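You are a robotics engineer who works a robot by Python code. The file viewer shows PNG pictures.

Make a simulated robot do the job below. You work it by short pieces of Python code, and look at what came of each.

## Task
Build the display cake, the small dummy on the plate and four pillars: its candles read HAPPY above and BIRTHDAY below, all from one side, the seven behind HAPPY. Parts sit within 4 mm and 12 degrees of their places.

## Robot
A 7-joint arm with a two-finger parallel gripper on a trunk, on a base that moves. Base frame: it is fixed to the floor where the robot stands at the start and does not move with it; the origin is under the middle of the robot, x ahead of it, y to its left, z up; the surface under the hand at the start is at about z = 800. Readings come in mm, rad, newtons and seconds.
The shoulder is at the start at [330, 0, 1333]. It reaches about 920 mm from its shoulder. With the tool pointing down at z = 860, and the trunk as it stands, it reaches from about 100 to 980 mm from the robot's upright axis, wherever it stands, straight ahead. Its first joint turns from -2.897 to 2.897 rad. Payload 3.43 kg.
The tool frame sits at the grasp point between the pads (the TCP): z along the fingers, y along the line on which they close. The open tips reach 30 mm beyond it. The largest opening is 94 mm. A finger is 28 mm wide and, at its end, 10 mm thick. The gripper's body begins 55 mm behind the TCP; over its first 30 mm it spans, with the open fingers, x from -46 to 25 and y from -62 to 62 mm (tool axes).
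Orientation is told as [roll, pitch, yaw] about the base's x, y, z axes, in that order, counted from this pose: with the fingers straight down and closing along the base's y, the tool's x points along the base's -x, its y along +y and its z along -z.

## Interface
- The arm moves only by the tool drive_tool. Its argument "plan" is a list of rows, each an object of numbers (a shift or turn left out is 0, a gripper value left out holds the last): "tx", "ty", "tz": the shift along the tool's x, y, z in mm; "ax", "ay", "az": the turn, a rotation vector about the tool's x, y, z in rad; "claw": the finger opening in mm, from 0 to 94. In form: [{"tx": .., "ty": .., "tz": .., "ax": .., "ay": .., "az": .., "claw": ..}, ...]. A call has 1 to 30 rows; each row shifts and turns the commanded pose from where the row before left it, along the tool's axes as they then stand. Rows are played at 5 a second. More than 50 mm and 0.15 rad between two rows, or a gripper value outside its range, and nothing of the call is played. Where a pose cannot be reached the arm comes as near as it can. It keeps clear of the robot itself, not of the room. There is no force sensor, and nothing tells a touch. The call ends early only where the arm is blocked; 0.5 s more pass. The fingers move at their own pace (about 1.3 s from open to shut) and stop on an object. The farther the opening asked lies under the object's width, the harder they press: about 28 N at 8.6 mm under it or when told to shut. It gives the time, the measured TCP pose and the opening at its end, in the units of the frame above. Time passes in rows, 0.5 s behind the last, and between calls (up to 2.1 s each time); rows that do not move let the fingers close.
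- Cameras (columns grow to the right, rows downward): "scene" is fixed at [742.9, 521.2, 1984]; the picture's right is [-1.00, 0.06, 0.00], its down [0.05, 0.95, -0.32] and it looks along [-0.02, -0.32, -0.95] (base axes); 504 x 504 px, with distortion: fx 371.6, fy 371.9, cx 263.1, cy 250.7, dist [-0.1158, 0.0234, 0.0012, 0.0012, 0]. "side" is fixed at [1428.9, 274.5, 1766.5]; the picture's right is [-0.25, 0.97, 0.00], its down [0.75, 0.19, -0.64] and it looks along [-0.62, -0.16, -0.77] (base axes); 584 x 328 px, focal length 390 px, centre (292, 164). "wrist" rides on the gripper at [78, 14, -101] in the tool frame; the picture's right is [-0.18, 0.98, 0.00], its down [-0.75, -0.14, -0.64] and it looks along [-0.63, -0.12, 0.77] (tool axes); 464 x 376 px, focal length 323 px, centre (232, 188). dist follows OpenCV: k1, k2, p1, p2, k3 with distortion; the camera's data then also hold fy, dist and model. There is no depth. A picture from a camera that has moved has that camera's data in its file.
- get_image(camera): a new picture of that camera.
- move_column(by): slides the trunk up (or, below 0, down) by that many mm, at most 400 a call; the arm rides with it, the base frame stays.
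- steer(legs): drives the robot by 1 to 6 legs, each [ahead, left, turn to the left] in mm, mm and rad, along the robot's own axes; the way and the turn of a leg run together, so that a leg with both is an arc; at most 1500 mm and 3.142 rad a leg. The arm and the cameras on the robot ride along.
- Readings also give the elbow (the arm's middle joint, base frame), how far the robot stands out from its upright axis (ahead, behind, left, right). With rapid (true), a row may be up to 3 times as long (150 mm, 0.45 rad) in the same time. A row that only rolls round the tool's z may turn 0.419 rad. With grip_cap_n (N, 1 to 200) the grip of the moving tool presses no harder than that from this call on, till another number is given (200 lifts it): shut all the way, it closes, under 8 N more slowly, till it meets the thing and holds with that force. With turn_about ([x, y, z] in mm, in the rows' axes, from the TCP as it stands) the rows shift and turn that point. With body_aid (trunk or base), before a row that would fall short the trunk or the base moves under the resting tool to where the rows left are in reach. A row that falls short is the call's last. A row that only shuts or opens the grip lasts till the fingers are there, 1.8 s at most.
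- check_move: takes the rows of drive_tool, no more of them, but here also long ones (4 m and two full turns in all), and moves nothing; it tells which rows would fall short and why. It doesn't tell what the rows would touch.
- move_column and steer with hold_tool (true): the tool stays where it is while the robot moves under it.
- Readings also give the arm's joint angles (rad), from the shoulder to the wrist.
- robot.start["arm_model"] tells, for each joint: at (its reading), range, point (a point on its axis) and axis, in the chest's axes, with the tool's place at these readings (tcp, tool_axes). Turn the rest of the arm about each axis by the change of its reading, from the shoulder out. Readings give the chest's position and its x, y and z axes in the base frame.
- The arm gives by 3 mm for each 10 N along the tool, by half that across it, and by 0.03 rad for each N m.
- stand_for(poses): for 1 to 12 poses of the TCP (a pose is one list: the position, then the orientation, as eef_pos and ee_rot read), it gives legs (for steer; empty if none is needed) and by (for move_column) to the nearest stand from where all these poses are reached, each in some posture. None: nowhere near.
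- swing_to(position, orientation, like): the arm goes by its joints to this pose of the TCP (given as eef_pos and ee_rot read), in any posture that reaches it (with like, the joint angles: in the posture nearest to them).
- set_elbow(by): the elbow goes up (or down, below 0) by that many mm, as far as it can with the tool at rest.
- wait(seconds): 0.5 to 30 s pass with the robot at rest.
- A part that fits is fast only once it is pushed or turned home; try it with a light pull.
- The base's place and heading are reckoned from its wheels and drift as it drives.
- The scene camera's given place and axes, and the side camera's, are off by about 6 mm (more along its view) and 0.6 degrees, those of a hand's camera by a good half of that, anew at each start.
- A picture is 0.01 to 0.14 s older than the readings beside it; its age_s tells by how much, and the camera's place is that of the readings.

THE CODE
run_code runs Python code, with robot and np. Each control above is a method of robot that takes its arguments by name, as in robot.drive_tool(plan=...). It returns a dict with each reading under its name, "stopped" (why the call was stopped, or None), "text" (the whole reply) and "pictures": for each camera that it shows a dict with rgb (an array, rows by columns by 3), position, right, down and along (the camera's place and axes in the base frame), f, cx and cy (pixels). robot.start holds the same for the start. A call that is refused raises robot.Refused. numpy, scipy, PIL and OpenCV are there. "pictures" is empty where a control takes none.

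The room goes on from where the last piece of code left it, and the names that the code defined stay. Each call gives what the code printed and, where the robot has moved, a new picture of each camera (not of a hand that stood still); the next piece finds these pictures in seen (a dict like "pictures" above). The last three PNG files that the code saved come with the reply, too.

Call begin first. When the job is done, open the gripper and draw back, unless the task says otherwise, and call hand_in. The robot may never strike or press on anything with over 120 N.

Request:
begin()

```text
The code runs in /workdir/runs/start0.
time_s: 0.0
eef_pos: [666.3, 406.4, 1091.3]
ee_rot: [0.001, 0.0, 0.001]
width: 94.2
joint angles: [-1.649, 1.457, 1.531, 1.461, -1.454, -1.599, 0.19]
elbow: [337.3, 372.6, 1292.0]
trunk travel left (down, up): [-528.0, 82.0]
robot x, y, heading: [-2.9, -1.7, 0.0]
stands out: [713.0, 450.0, 512.0, 290.0]
chest position: [329.8, -0.2, 1332.4]
chest axes: [[1.0, 0.0, -0.0001], [0.0, 1.0, -0.0002], [0.0001, 0.0002, 1.0]]
at 0 s; pictures: scene, wrist, side
```

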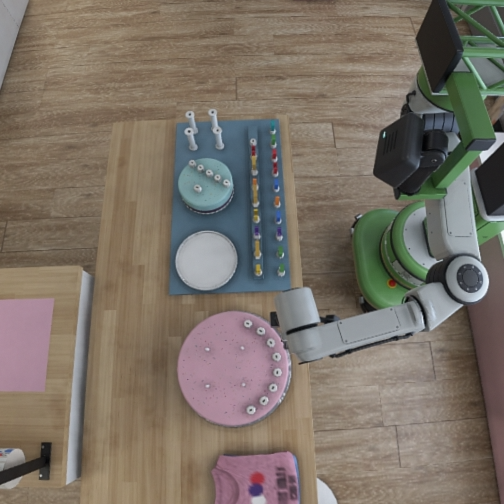

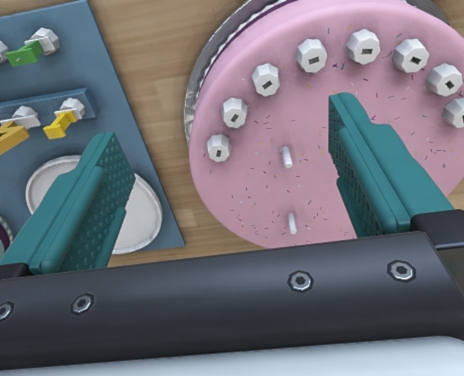

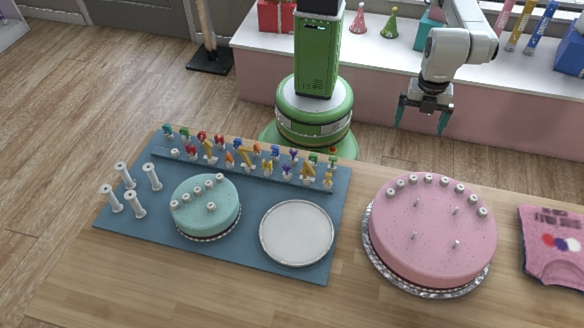

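```python
import cv2, json
from PIL import Image
st=robot.start
print(st.keys())
for k,v in st.items():
    if k!='pictures': print(k,v)
for k,v in st['pictures'].items():
    print(k,{a:b for a,b in v.items() if a!='rgb'})
def crop(p,x0,y0,x1,y1,s,name):
    im=Image.fromarray(p['rgb'][y0:y1,x0:x1]).resize(((x1-x0)*s,(y1-y0)*s),Image.BICUBIC); im.save(name)
crop(st['pictures']['scene'],160,100,310,300,6,'a.png')
crop(st['pictures']['side'],80,110,370,290,5,'b.png')
crop(st['pictures']['scene'],160,290,310,440,6,'c.png')
```

```text
dict_keys(['stopped', 'text', 'time_s', 'eef_pos', 'ee_rot', 'width', 'joint angles', 'elbow', 'trunk travel left (down, up)', 'robot x, y, heading', 'stands out', 'chest position', 'chest axes', 'pictures', 'arm_model'])
stopped None
text time_s: 0.0
eef_pos: [666.3, 406.4, 1091.3]
ee_rot: [0.001, 0.0, 0.001]
width: 94.2
joint angles: [-1.649, 1.457, 1.531, 1.461, -1.454, -1.599, 0.19]
elbow: [337.3, 372.6, 1292.0]
trunk travel left (down, up): [-528.0, 82.0]
robot x, y, heading: [-2.9, -1.7, 0.0]
stands out: [713.0, 450.0, 512.0, 290.0]
chest position: [329.8, -0.2, 1332.4]
chest axes: [[1.0, 0.0, -0.0001], [0.0, 1.0, -0.0002], [0.0001, 0.0002, 1.0]]
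time_s 0.0
eef_pos [666.3, 406.4, 1091.3]
ee_rot [0.001, 0.0, 0.001]
width 94.2
joint angles [-1.649, 1.457, 1.531, 1.461, -1.454, -1.599, 0.19]
elbow [337.3, 372.6, 1292.0]
trunk travel left (down, up) [-528.0, 82.0]
robot x, y, heading [-2.9, -1.7, 0.0]
stands out [713.0, 450.0, 512.0, 290.0]
chest position [329.8, -0.2, 1332.4]
chest axes [[1.0, 0.0, -0.0001], [0.0, 1.0, -0.0002], [0.0001, 0.0002, 1.0]]
arm_model {'at': [-1.64934, 1.45805, 1.531, 1.46154, -1.45438, -1.5982, 0.19111], 'range': [[-2.86234, 2.86234], [-1.15192, 2.16421], [-2.56563, 2.56563], [0.03491, 2.56563], [-2.86234, 2.86234], [-2.00713, 2.00713], [-3.00197, 3.00197]], 'point': [[-0.2, -0.2, 100.3], [-0.2, -0.2, 0.3], [-8.9, 110.0, -12.2], [8.2, 370.4, -39.9], [104.6, 427.1, -41.4], [336.4, 406.2, -35.3], [336.4, 406.2, -105.3]], 'axis': [[0.0001, 0.0002, -1.0], [0.9969, 0.0785, 0.0002], [-0.078, 0.9906, -0.1124], [0.0487, -0.1088, -0.9929], [0.9813, 0.1905, 0.0272], [0.1905, -0.9817, 0.0], [-0.0002, 0.0, -1.0]], 'slides': [False, False, False, False, False, False, False], 'tcp': [336.4, 406.2, -240.3], 'tool_axes': [[-1.0, -0.0007, 0.0002], [-0.0007, 1.0, 0.0], [-0.0002, 0.0, -1.0]]}
scene {'position': array([ 742.9,  521.2, 1984. ]), 'right': array([-0.9984,  0.0569,  0.    ]), 'down': array([ 0.054 ,  0.9466, -0.3179]), 'along': array([-0.0181, -0.3174, -0.9481]), 'f': 371.6, 'cx': 263.1, 'cy': 250.7, 'fy': 371.9, 'dist': array([-0.1158,  0.0234,  0.0012,  0.0012,  0.    ]), 'model': 'radial', 'age_s': 0.038}
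wrist {'position': array([ 589.2,  421.7, 1191.6]), 'right': array([ 1.838e-01,  9.829e-01, -7.000e-04]), 'down': array([ 0.7543, -0.1405,  0.6413]), 'along': array([ 0.6304, -0.1184, -0.7672]), 'f': 322.8, 'cx': 232.0, 'cy': 188.0, 'age_s': 0.026}
side {'position': array([1428.9,  274.5, 1766.5]), 'right': array([-0.251,  0.968,  0.   ]), 'down': array([ 0.7454,  0.1933, -0.6379]), 'along': array([-0.6175, -0.1601, -0.7701]), 'f': 389.6, 'cx': 292.0, 'cy': 164.0, 'age_s': 0.049}
at 0 s; pictures: a.png, b.png, c.png
```

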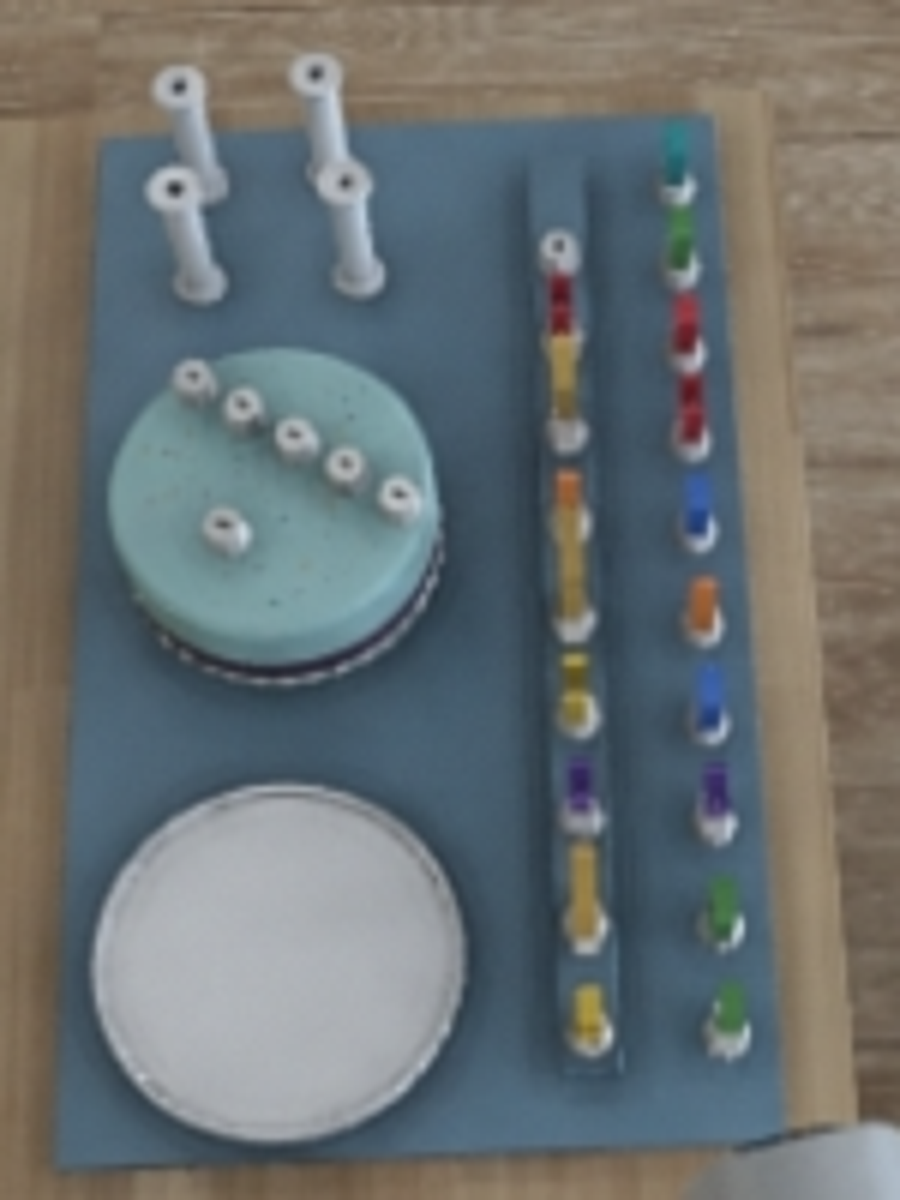

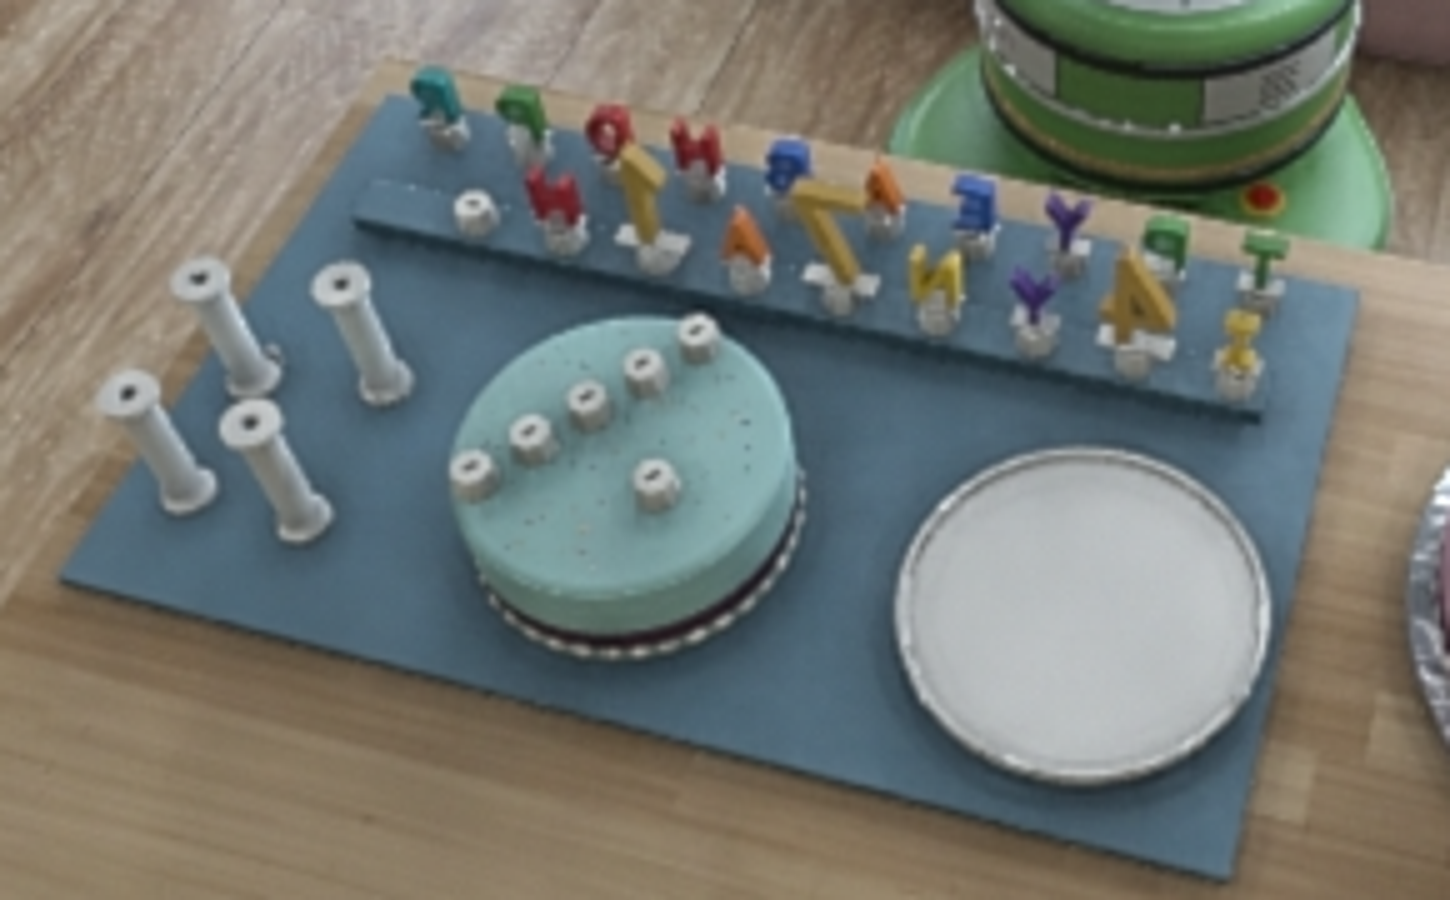

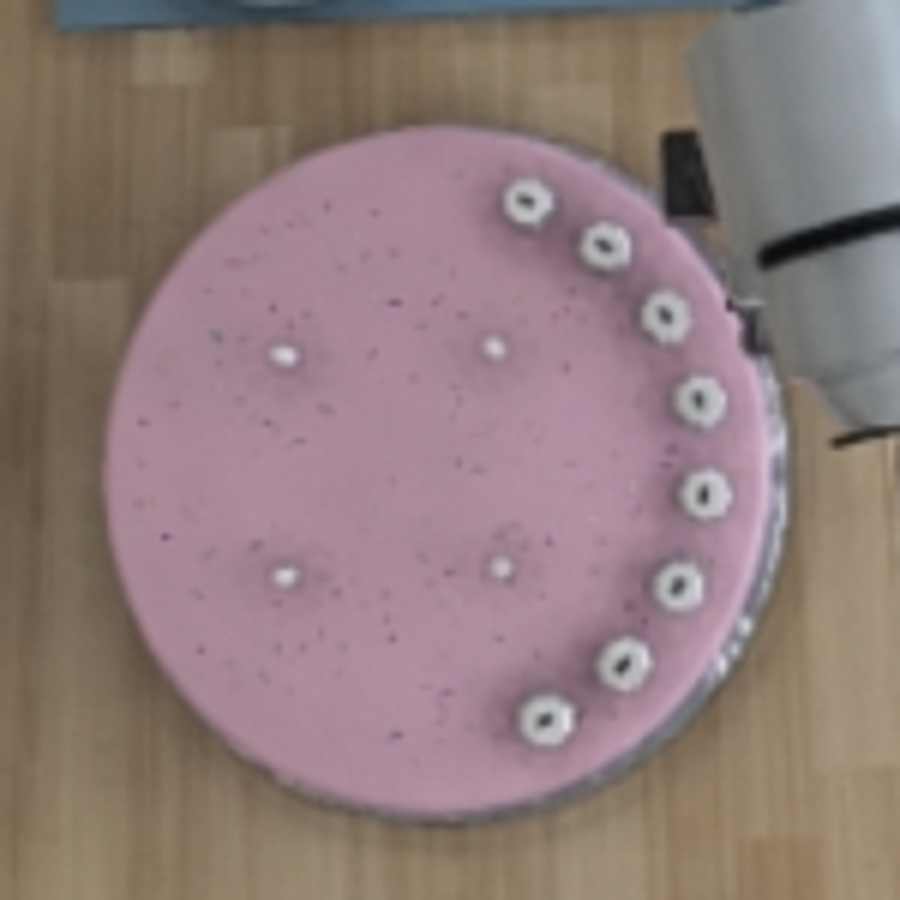

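```python
import time
from scipy.spatial.transform import Rotation as Rot
from scipy.optimize import least_squares
np.set_printoptions(precision=2,suppress=True,linewidth=150)
R0=np.diag([-1.,1,-1])
def rpy2R(r): return Rot.from_euler('xyz',r).as_matrix()@R0
def R2rpy(R): return Rot.from_matrix(R@R0.T).as_euler('xyz')
def ray(p,u,v):
    fx=p['f']; fy=p.get('fy',fx)
    if 'dist' in p:
        K=np.array([[fx,0,p['cx']],[0,fy,p['cy']],[0,0,1]])
        x,y=cv2.undistortPoints(np.array([[[u,v]]],float),K,np.array(p['dist']))[0,0]
    else: x=(u-p['cx'])/fx; y=(v-p['cy'])/fy
    d=x*np.array(p['right'])+y*np.array(p['down'])+np.array(p['along'])
    return np.array(p['position'],float),d/np.linalg.norm(d)
def onz(p,u,v,z):
    o,d=ray(p,u,v); return o+d*(z-o[2])/d[2]
def tri(obs):
    A=np.zeros((3,3));b=np.zeros(3);rs=[]
    for p,u,v in obs:
        o,d=ray(p,u,v);M=np.eye(3)-np.outer(d,d);A+=M;b+=M@o;rs.append((o,M))
    X=np.linalg.solve(A,b)
    return X,[round(float(np.linalg.norm(M@(X-o))),2) for o,M in rs]
def proj(p,X):
    X=np.atleast_2d(X)-p['position']
    z=X@p['along'];x=X@p['right']/z;y=X@p['down']/z
    if 'dist' in p:
        k1,k2,p1,p2,k3=p['dist'];r2=x*x+y*y;f=1+k1*r2+k2*r2**2+k3*r2**3
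        x,y=x*f+2*p1*x*y+p2*(r2+2*x*x),y*f+p1*(r2+2*y*y)+2*p2*x*y
    return np.stack([p['f']*x+p['cx'],p.get('fy',p['f'])*y+p['cy']],-1)
S=st['pictures']['scene'];D=st['pictures']['side']
def a(u,v): return (S,160+u/6-.5,100+v/6-.5)
def b(u,v): return (D,80+u/5-.5,110+v/5-.5)
def c(u,v): return (S,160+u/6-.5,290+v/6-.5)
for n,o in dict(pil1=[a(178,87),b(128,392)],pil2=[a(315,73),b(200,277)],pil3=[a(174,188),b(250,423)],pil4=[a(345,181),b(341,284)],
  h1=[a(191,378),b(471,467)],h3=[a(295,435),b(587,398)],h5=[a(398,495),b(698,331)],h7=[a(225,526),b(655,477)],empty=[a(558,246),b(473,205)],
  mat1=[a(58,1168),b(1228,880)],mat2=[a(103,140),b(62,579)],mat3=[a(712,115),b(390,95)],plate=[a(280,962),b(1083,612)],
  big1=[c(527,202),(D,390.5,191)],big8=[c(545,720),(D,483.5,211)],peg=[c(284,355),(D,413,235)],peg2=[c(285,576),(D,457,243)],peg3=[c(494,347),(D,416,200)],peg4=[c(501,567),(D,456,208)]).items():
    print(n,*tri(o))
```

```text
pil1 [ 955.65 -365.76  915.73] [3.04, 3.04]
pil2 [ 874.13 -369.95  915.92] [3.22, 3.22]
pil3 [ 956.55 -293.31  914.35] [2.55, 2.55]
pil4 [ 857.08 -292.24  913.5 ] [3.06, 3.06]
h1 [ 946.5  -172.3   902.46] [3.31, 3.31]
h3 [ 887.85 -131.99  900.72] [3.0, 3.0]
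h5 [830.84 -89.06 903.23] [3.11, 3.11]
h7 [926.6  -76.74 900.75] [2.62, 2.62]
empty [ 735.38 -284.86  849.71] [3.53, 3.53]
mat1 [1030.71  258.62  815.75] [1.44, 1.44]
mat2 [1023.35 -409.13  814.42] [1.63, 1.63]
mat3 [ 632.35 -403.63  816.56] [3.95, 3.95]
plate [907.74 152.82 828.13] [2.14, 2.14]
big1 [779.02 377.9  924.47] [2.18, 2.18]
big8 [782.43 611.5  925.17] [0.28, 0.28]
peg [895.88 443.44 921.49] [1.46, 1.46]
peg2 [896.52 543.53 930.17] [0.28, 0.28]
peg3 [796.84 444.16 931.47] [2.78, 2.78]
peg4 [797.95 542.55 934.08] [2.06, 2.06]
at 0 s; pictures: none, as the robot has not moved
```

```python
class G: pass
g=G(); g.last=st; g.P=np.array(st['eef_pos']); g.R=rpy2R(st['ee_rot']); g.claw=94
views={}
def meas(r=None):
    r=r or g.last
    return np.array(r['eef_pos']),rpy2R(r['ee_rot'])
def mkrows(P0,Ra,P1,Rb,step=40,astep=0.12,claw=None):
    rv=Rot.from_matrix(Ra.T@Rb).as_rotvec()
    n=max(1,int(np.ceil(np.linalg.norm(P1-P0)/step)),int(np.ceil(np.linalg.norm(rv)/astep)))
    rows=[];R=Ra.copy();dR=Rot.from_rotvec(rv/n).as_matrix()
    for i in range(n):
        t=R.T@((P1-P0)/n)
        row=dict(tx=float(t[0]),ty=float(t[1]),tz=float(t[2]),ax=float(rv[0]/n),ay=float(rv[1]/n),az=float(rv[2]/n))
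        if claw is not None: row['claw']=float(claw)
        rows.append(row);R=R@dR
    return rows
def Y(yaw=0,pitch=0,roll=0): return rpy2R(np.radians([roll,pitch,yaw]))
def rep(r=None,tag=''):
    r=r or g.last
    P,R=meas(r)
    print(tag,'t',r['time_s'],'pos',P,'rpy',np.degrees(r['ee_rot']),'w',r['width'],'err',P-g.P,np.degrees(Rot.from_matrix(R@g.R.T).as_rotvec()),'q',np.array(r['joint angles']),'elb',r['elbow'],'STOP:'+str(r['stopped']) if r['stopped'] else '')
def goto(P=None,R=None,claw=None,step=40,astep=0.12,quiet=False,**kw):
    P=g.P.copy() if P is None else np.array(P,float); R=g.R if R is None else R
    rows=mkrows(g.P,g.R,P,R,step,astep,claw)
    for i in range(0,len(rows),30):
        r=robot.drive_tool(plan=rows[i:i+30],**kw); g.last=r
        if r['stopped']:
            print(r['text']); g.P,g.R=meas(r); raise RuntimeError('stopped')
    g.P=P;g.R=R
    if claw is not None: g.claw=claw
    if not quiet: rep(r)
    return r
def chk(P,R,P0=None,Ra=None):
    rows=mkrows(g.P if P0 is None else P0,g.R if Ra is None else Ra,np.array(P,float),R,40,.12)
    r=robot.check_move(plan=rows[:30]); print(r['text'])
chk([620,100,1050],Y(0))
chk([620,-300,1000],Y(0))
r=goto([620,100,1050],Y(0))
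print(r['text']); print(r['pictures'].keys())
```

```text
every row is in reach
every row is in reach
 t 2.1 pos [ 619.5   99.8 1051.5] rpy [0.11 0.   0.17] w 94.2 err [-0.5 -0.2  1.5] [0.11 0.   0.17] q [-1.46  1.31  1.66  2.24 -1.31 -1.67 -0.79] elb [403.9, 351.3, 1234.5] 
time_s: 2.1
eef_pos: [619.5, 99.8, 1051.5]
ee_rot: [0.002, 0.0, 0.003]
width: 94.2
joint angles: [-1.459, 1.312, 1.655, 2.244, -1.314, -1.669, -0.785]
elbow: [403.9, 351.3, 1234.5]
joints allow a turn about the tool's z of: [1.222, -2.269]
trunk travel left (down, up): [-528.0, 82.0]
robot x, y, heading: [-2.9, -1.7, 0.0]
stands out: [714.0, 450.0, 432.0, 290.0]
chest position: [329.7, 0.0, 1332.1]
chest axes: [[1.0, 0.0003, -0.0001], [-0.0003, 1.0, -0.0002], [0.0001, 0.0002, 1.0]]
dict_keys([])
at 2 s; pictures: scene, wrist, side
```

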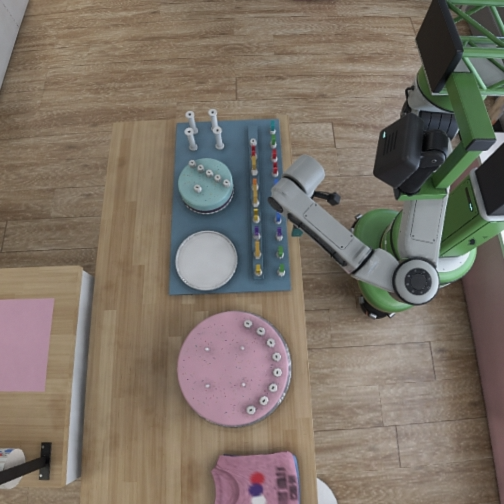

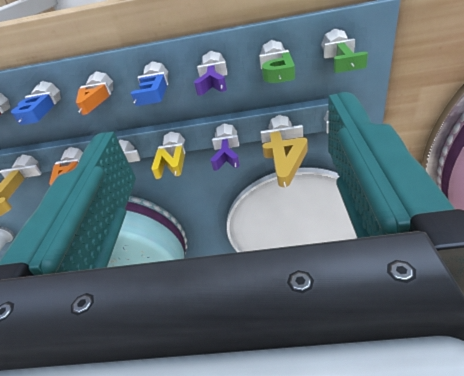

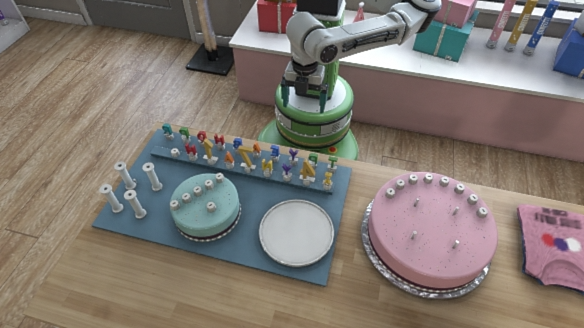

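```python
import pickle
def snap(name,cam='wrist'):
    r=robot.get_image(camera=cam); p=dict(r['pictures'][cam]); 
    rr=r if 'eef_pos' in r else g.last
    p['P'],p['R']=meas(rr); p['w']=rr['width']; p['Pc']=g.P.copy(); p['Rc']=g.R.copy(); p['q']=rr.get('joint angles')
    views[name]=p; return p
def up(p,s=2,box=None):
    im=p['rgb'] 
    if box: im=im[box[1]:box[3],box[0]:box[2]]
    return cv2.resize(im[::-1,::-1],None,fx=s,fy=s,interpolation=cv2.INTER_CUBIC)
def save(ims,name,cols=None):
    if not isinstance(ims,list): ims=[ims]
    cols=cols or len(ims)
    h=max(i.shape[0] for i in ims);w=max(i.shape[1] for i in ims)
    rows=(len(ims)+cols-1)//cols
    out=np.zeros((h*rows,w*cols,3),np.uint8)
    for k,i in enumerate(ims): out[k//cols*h:k//cols*h+i.shape[0],k%cols*w:k%cols*w+i.shape[1]]=i
    Image.fromarray(out).save(name)
r=robot.get_image(camera='wrist'); print(r['text']); print(r.keys())
ims=[]
for i,y in enumerate([160,40,-80,-200,-320]):
    goto([620,y,980],Y(0)); ims.append(up(snap(f'rack{i}'),2,(0,0,464,290)))
save(ims[:2],'a.png',1);save(ims[2:4],'b.png',1);save(ims[4:],'c.png',1)
```

```text
taken
dict_keys(['stopped', 'text', 'taken', 'pictures'])
 t 3.2 pos [621.2 160.2 979.6] rpy [-0.06  0.    0.06] w 94.2 err [ 1.2  0.2 -0.4] [-0.06 -0.    0.06] q [-1.61  1.25  1.8   2.1  -1.19 -1.54 -0.53] elb [350.8, 352.5, 1212.3] 
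 t 4.3 pos [619.6  41.6 979.1] rpy [0.11 0.   0.17] w 94.2 err [-0.4  1.6 -0.9] [0.11 0.   0.17] q [-1.34  1.14  1.79  2.22 -1.1  -1.67 -0.91] elb [438.9, 316.0, 1170.1] 
 t 5.4 pos [619.4 -79.4 981.2] rpy [0.11 0.11 0.17] w 94.2 err [-0.6  0.6  1.2] [0.11 0.11 0.17] q [-0.94  1.08  1.74  2.2  -1.08 -1.73 -1.26] elb [551.4, 241.7, 1152.9] 
 t 6.5 pos [ 620.2 -200.1  981.7] rpy [0.11 0.11 0.17] w 94.2 err [ 0.2 -0.1  1.7] [0.11 0.11 0.17] q [-0.52  1.06  1.64  2.04 -1.08 -1.74 -1.5 ] elb [625.3, 127.8, 1148.1] 
 t 7.6 pos [ 620.8 -320.2  980.6] rpy [0.11 0.11 0.17] w 94.2 err [ 0.8 -0.2  0.6] [0.11 0.11 0.17] q [-0.14  1.04  1.49  1.78 -1.06 -1.74 -1.58] elb [654.9, 5.9, 1148.1]
at 8 s; pictures: scene, wrist, side, a.png, b.png, c.png
```

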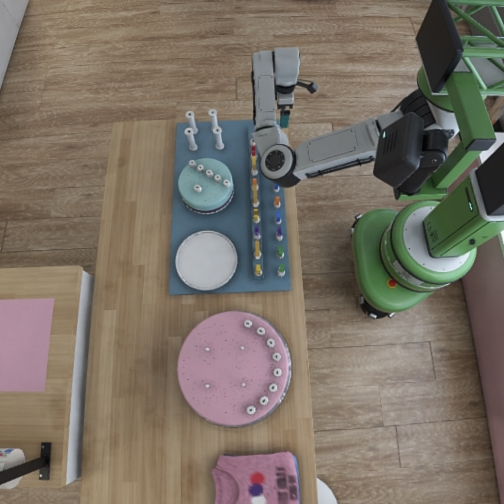

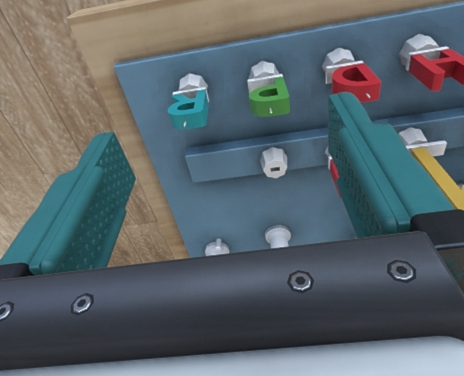

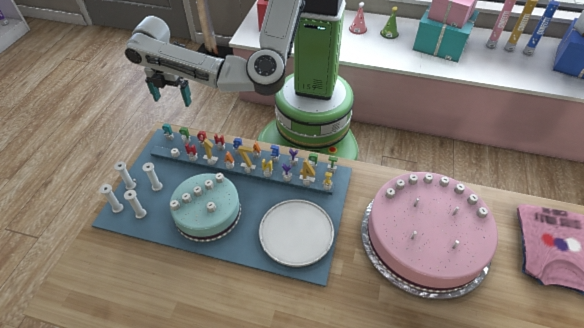

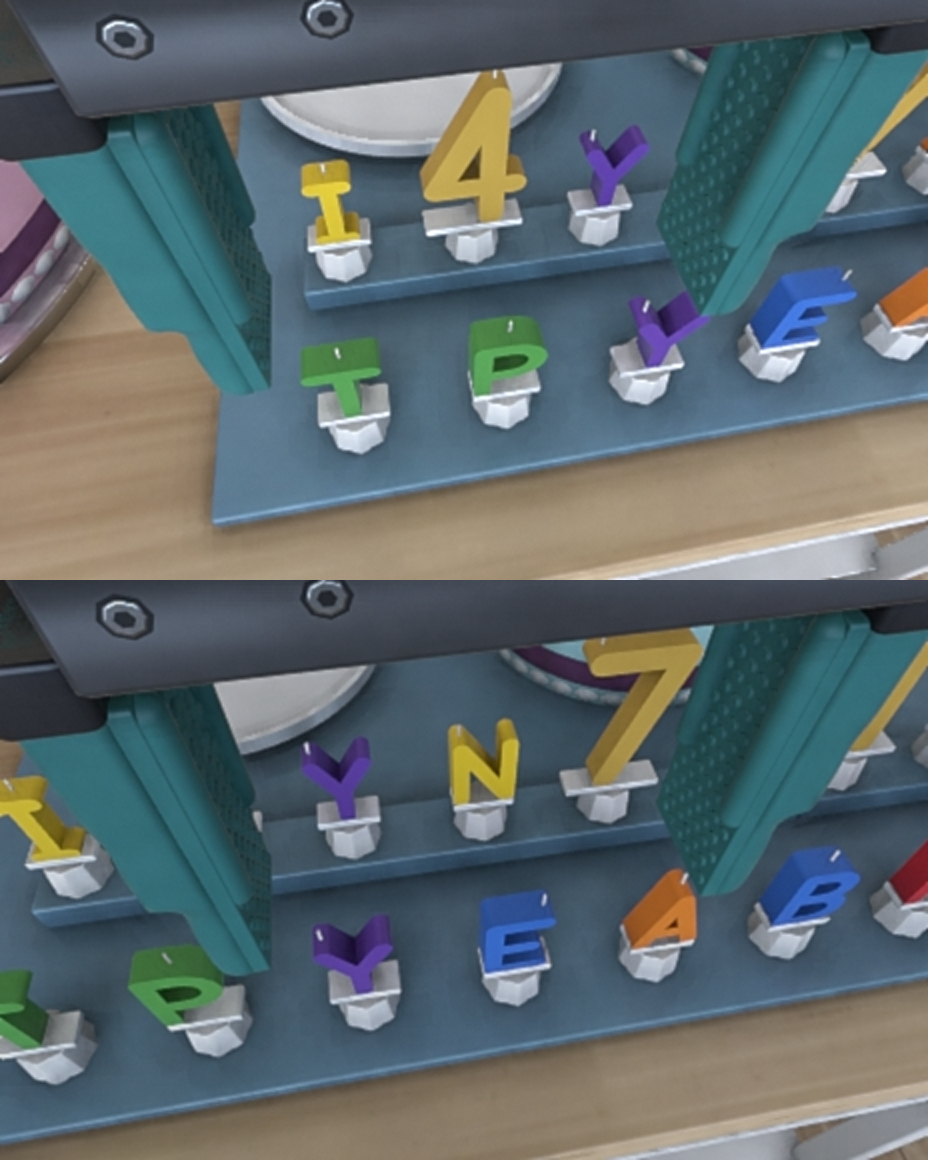

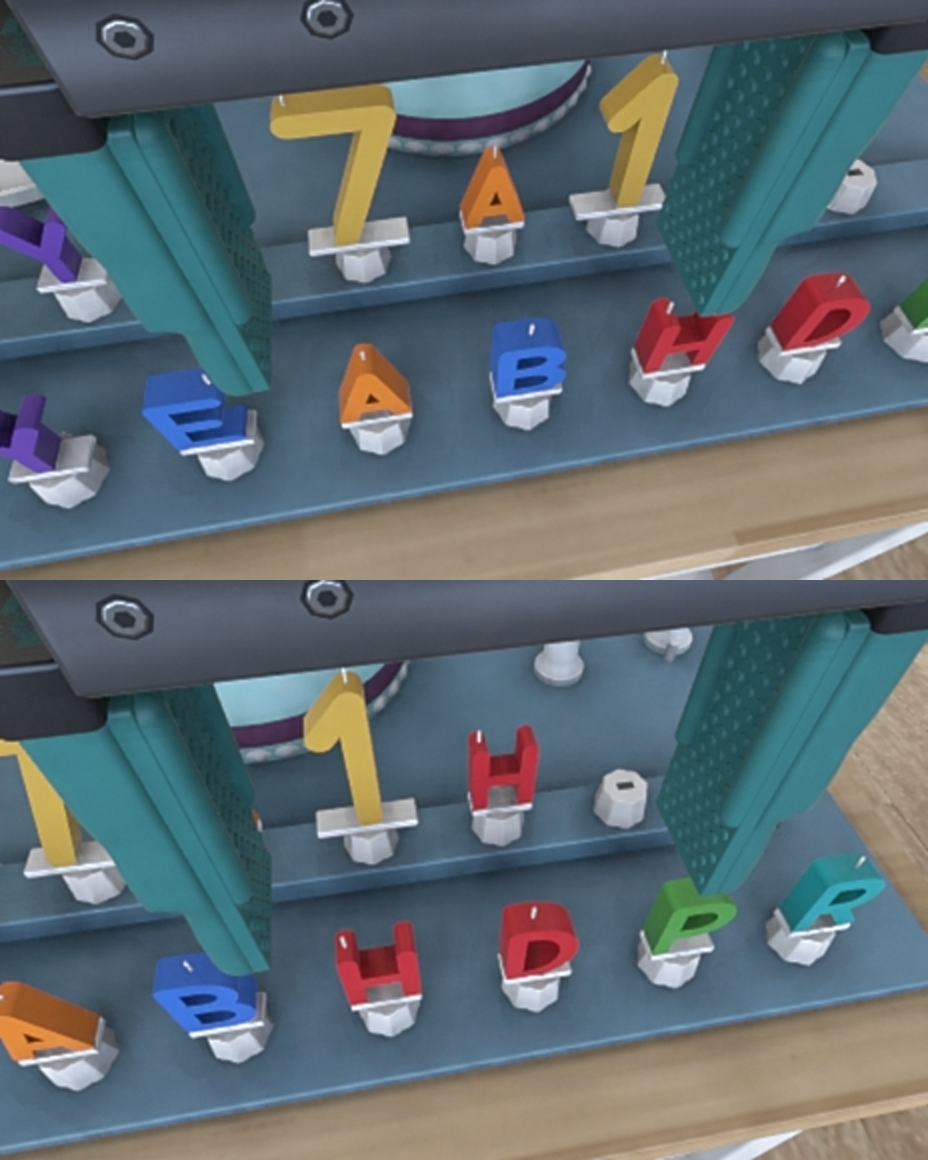

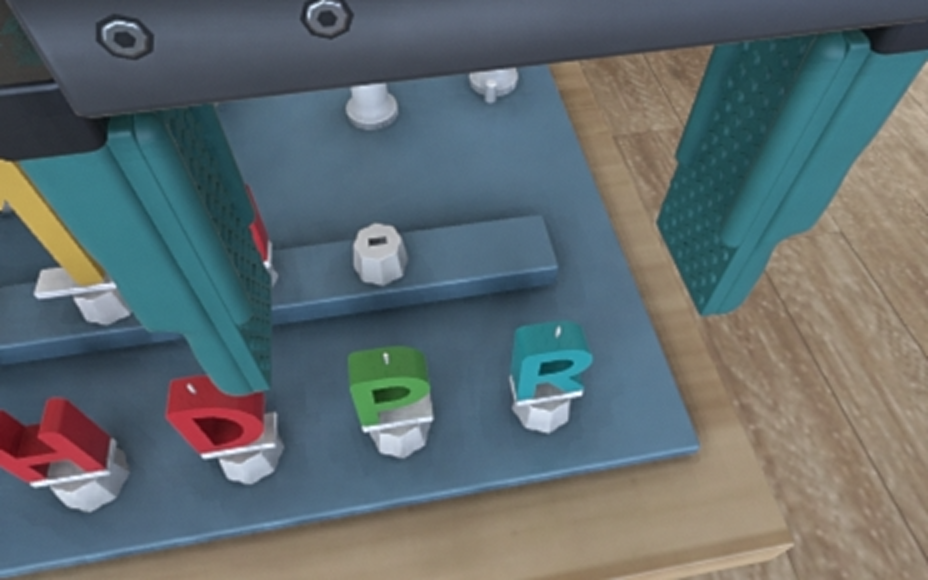

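```python
ims=[]
goto([620,-320,1030],Y(0))
for i,(x,y) in enumerate([(780,-340),(880,-340),(880,-130),(780,-130),(780,140),(880,140)]):
    goto([x,y,1030],Y(0)); ims.append(up(snap(f'mid{i}'),2,(0,0,464,290)))
save(ims[:2],'a.png',1);save(ims[2:4],'b.png',1);save(ims[4:],'c.png',1)
```

```text
t 8.5 pos [ 620.1 -320.9 1031.6] rpy [0.06 0.   0.06] w 94.2 err [ 0.1 -0.9  1.6] [0.06 0.   0.06] q [-0.12  1.16  1.47  1.82 -1.19 -1.76 -1.65] elb [675.3, 1.5, 1186.4] 
 t 10.0 pos [ 781.5 -340.5 1031. ] rpy [0.06 0.11 0.06] w 94.2 err [ 1.5 -0.5  1. ] [0.06 0.11 0.06] q [-0.04  1.25  1.38  1.27 -1.21 -1.65 -1.19] elb [685.7, -22.6, 1223.1] 
 t 11.2 pos [ 880.3 -339.2 1030.6] rpy [-0.11  0.29 -0.06] w 94.2 err [0.3 0.8 0.6] [-0.11  0.29 -0.06] q [ 0.1   1.32  1.31  0.79 -1.22 -1.57 -0.85] elb [688.2, -75.5, 1248.0] 
 t 12.9 pos [ 879.5 -129.5 1031.7] rpy [-0.06  0.    0.06] w 94.2 err [-0.5  0.5  1.7] [-0.06 -0.    0.06] q [-0.45  1.27  1.41  1.27 -1.24 -1.63 -0.78] elb [668.0, 123.4, 1225.9] 
 t 14.1 pos [ 780.  -131.1 1031.7] rpy [ 0.06 -0.11  0.11] w 94.2 err [ 0.  -1.1  1.7] [ 0.06 -0.11  0.11] q [-0.6   1.21  1.47  1.68 -1.22 -1.71 -1.04] elb [639.4, 169.6, 1204.2] 
 t 15.9 pos [ 781.1  140.3 1030.8] rpy [-0.06  0.    0.06] w 94.2 err [1.1 0.3 0.8] [-0.06 -0.    0.06] q [-1.18  1.26  1.52  1.67 -1.27 -1.65 -0.46] elb [501.5, 314.0, 1223.9] 
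 t 17.0 pos [ 879.1  140.5 1031.2] rpy [-0.11  0.11  0.06] w 94.2 err [-0.9  0.5  1.2] [-0.11  0.11  0.06] q [-0.93  1.31  1.45  1.25 -1.28 -1.6  -0.3 ] elb [576.3, 263.4, 1238.6]
at 17 s; pictures: scene, wrist, side, a.png, b.png, c.png
```

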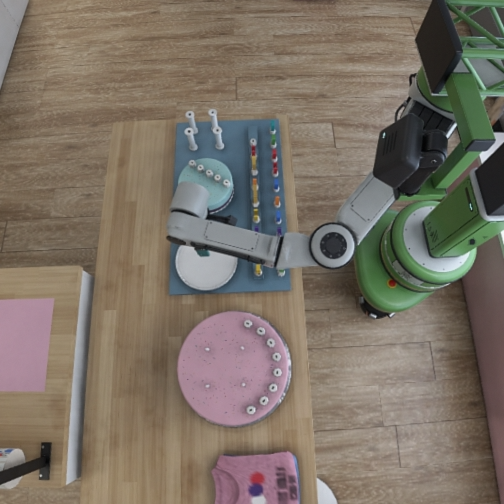

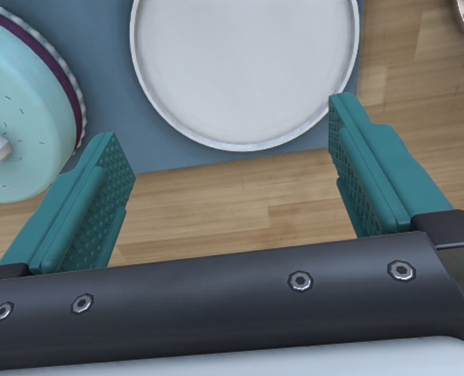

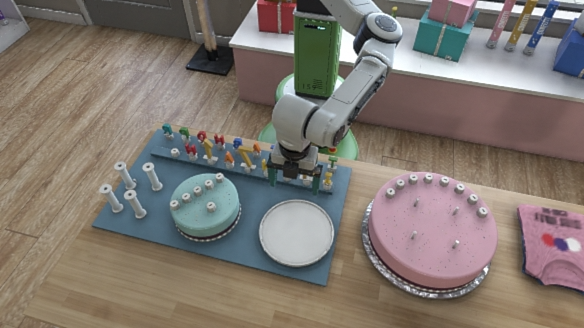

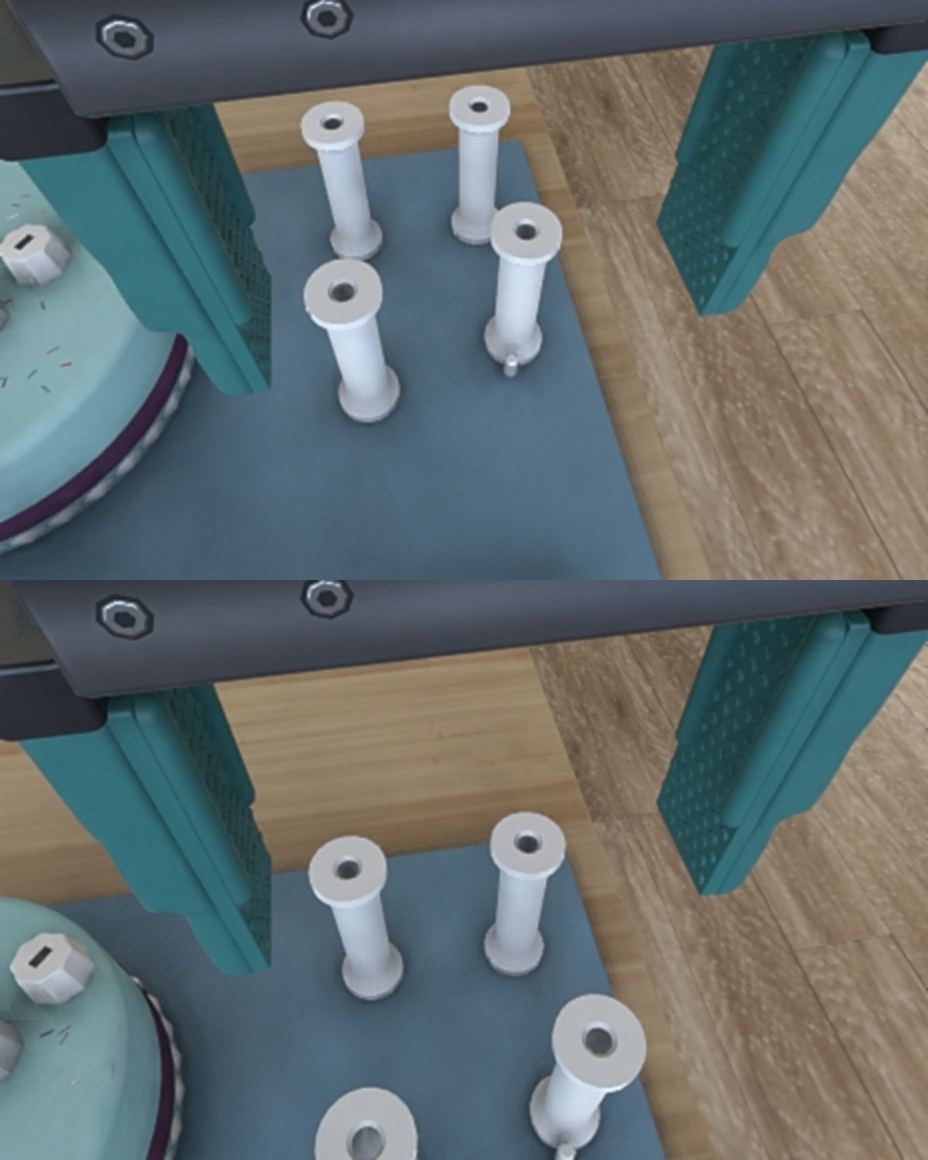

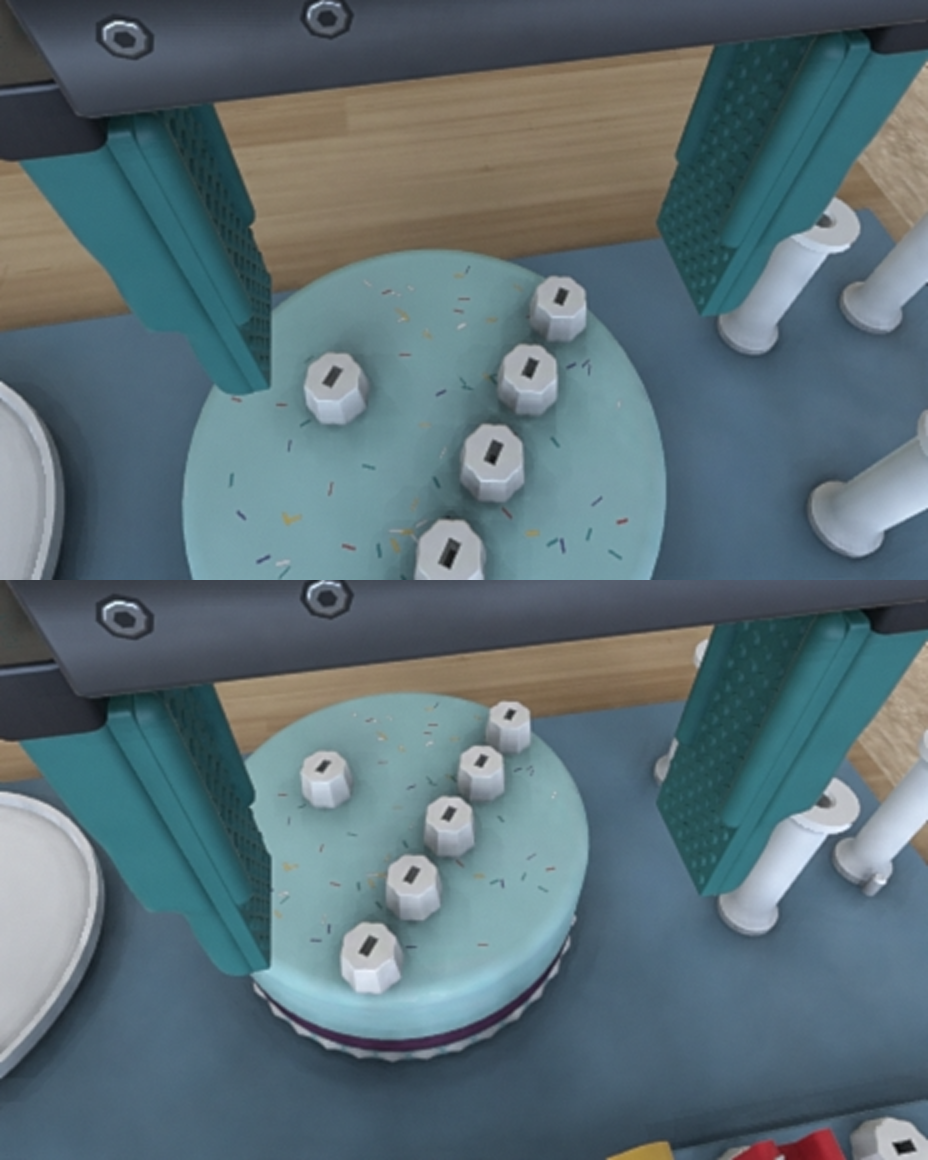

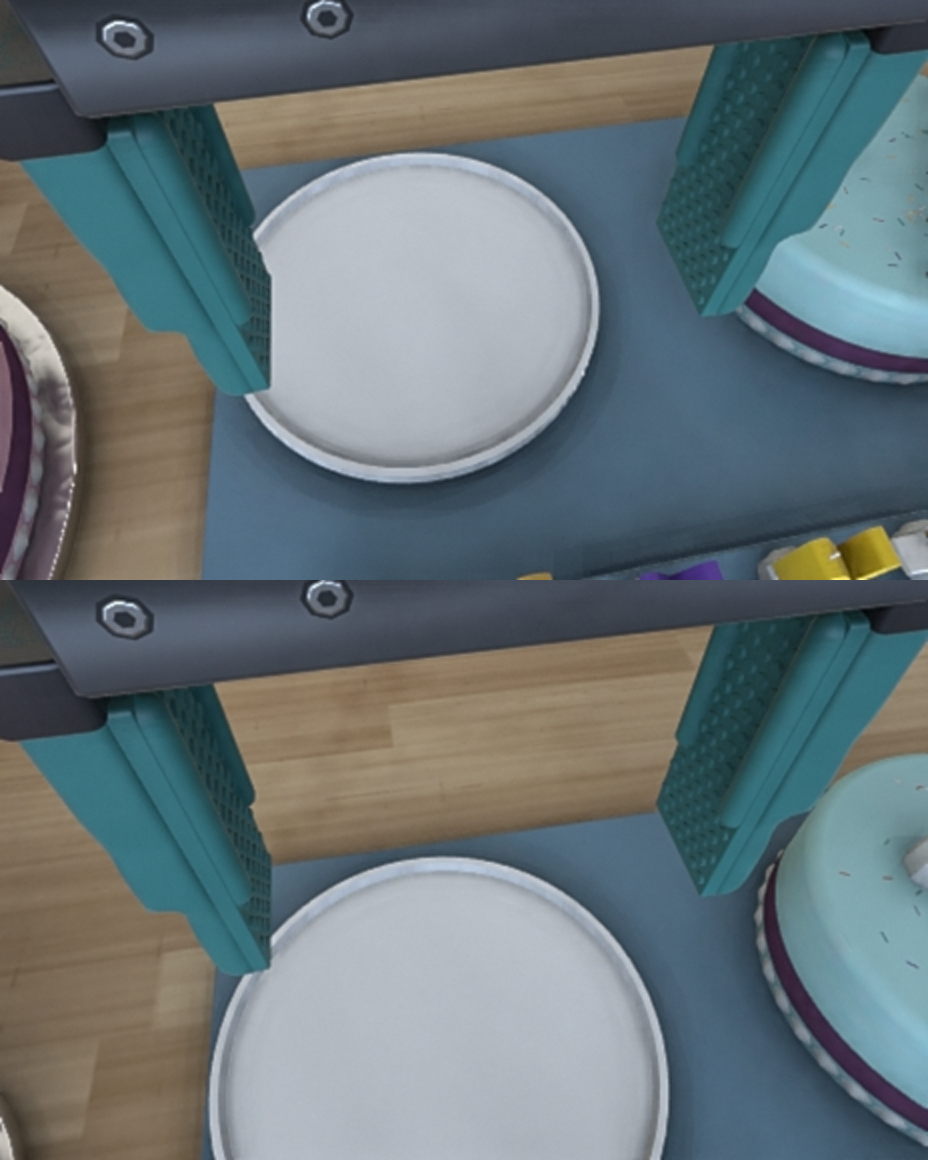

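```python
ims=[]
for i,(x,y,z,yaw) in enumerate([(780,400,1040,0),(780,500,1040,0),(720,500,1020,0),(780,580,1040,0),(850,500,1040,0),(820,520,1050,-45)]):
    goto([x,y,z],Y(yaw)); ims.append(up(snap(f'big{i}'),2,(0,0,464,290)))
save(ims[:2],'a.png',1);save(ims[2:4],'b.png',1);save(ims[4:],'c.png',1)
print(g.last['text'])
```

```text
t 18.9 pos [ 779.6  399.9 1041.8] rpy [-0.17  0.    0.06] w 94.2 err [-0.4 -0.1  1.8] [-0.17 -0.    0.06] q [-1.33  1.34  1.44  1.08 -1.31 -1.58  0.26] elb [453.8, 342.7, 1253.3] 
 t 20.1 pos [ 780.3  498.4 1040.4] rpy [-0.23  0.    0.06] w 94.2 err [ 0.3 -1.6  0.4] [-0.23 -0.    0.06] q [-1.19  1.38  1.36  0.57 -1.29 -1.53  0.64] elb [499.2, 324.7, 1274.2] 
 t 21.1 pos [ 719.4  498.9 1019.1] rpy [-0.06  0.    0.06] w 94.2 err [-0.6 -1.1 -0.9] [-0.06 -0.    0.06] q [-1.41  1.34  1.44  0.87 -1.31 -1.52  0.55] elb [423.7, 350.9, 1250.4] 
 t 22.2 pos [ 756.7  551.4 1032.3] rpy [-0.17  0.    0.06] w 94.2 err [-23.3 -28.6  -7.7] [-0.17 -0.    0.06] q [-1.02  1.43  1.36  0.05 -1.36 -1.44  0.98] elb [553.3, 297.3, 1288.3] 
 t 23.3 pos [ 828.2  470.3 1032.4] rpy [0.06 0.17 0.06] w 94.2 err [-21.8 -29.7  -7.6] [0.06 0.17 0.06] q [-1.03  1.41  1.42  0.38 -1.37 -1.47  0.65] elb [549.9, 294.5, 1281.1] 
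 t 25.0 pos [ 798.1  492.3 1042.7] rpy [  0.     0.11 -45.15] w 94.2 err [-21.9 -27.7  -7.3] [ 0.08  0.08 -0.15] q [-1.13  1.4   1.4   0.5  -1.33 -1.51  1.43] elb [519.0, 317.7, 1277.7] 
time_s: 25.0
eef_pos: [798.1, 492.3, 1042.7]
ee_rot: [0.0, 0.002, -0.788]
width: 94.2
joint angles: [-1.133, 1.401, 1.395, 0.499, -1.333, -1.506, 1.429]
elbow: [519.0, 317.7, 1277.7]
joints allow a turn about the tool's z of: [1.571, -4.363]
trunk travel left (down, up): [-528.0, 82.0]
robot x, y, heading: [-2.9, -1.7, 0.0]
stands out: [853.0, 450.0, 590.0, 290.0]
chest position: [329.7, -1.0, 1334.4]
chest axes: [[1.0, 0.0, -0.0002], [0.0, 1.0, -0.0002], [0.0002, 0.0002, 1.0]]
at 25 s; pictures: scene, wrist, side, a.png, b.png, c.png
```

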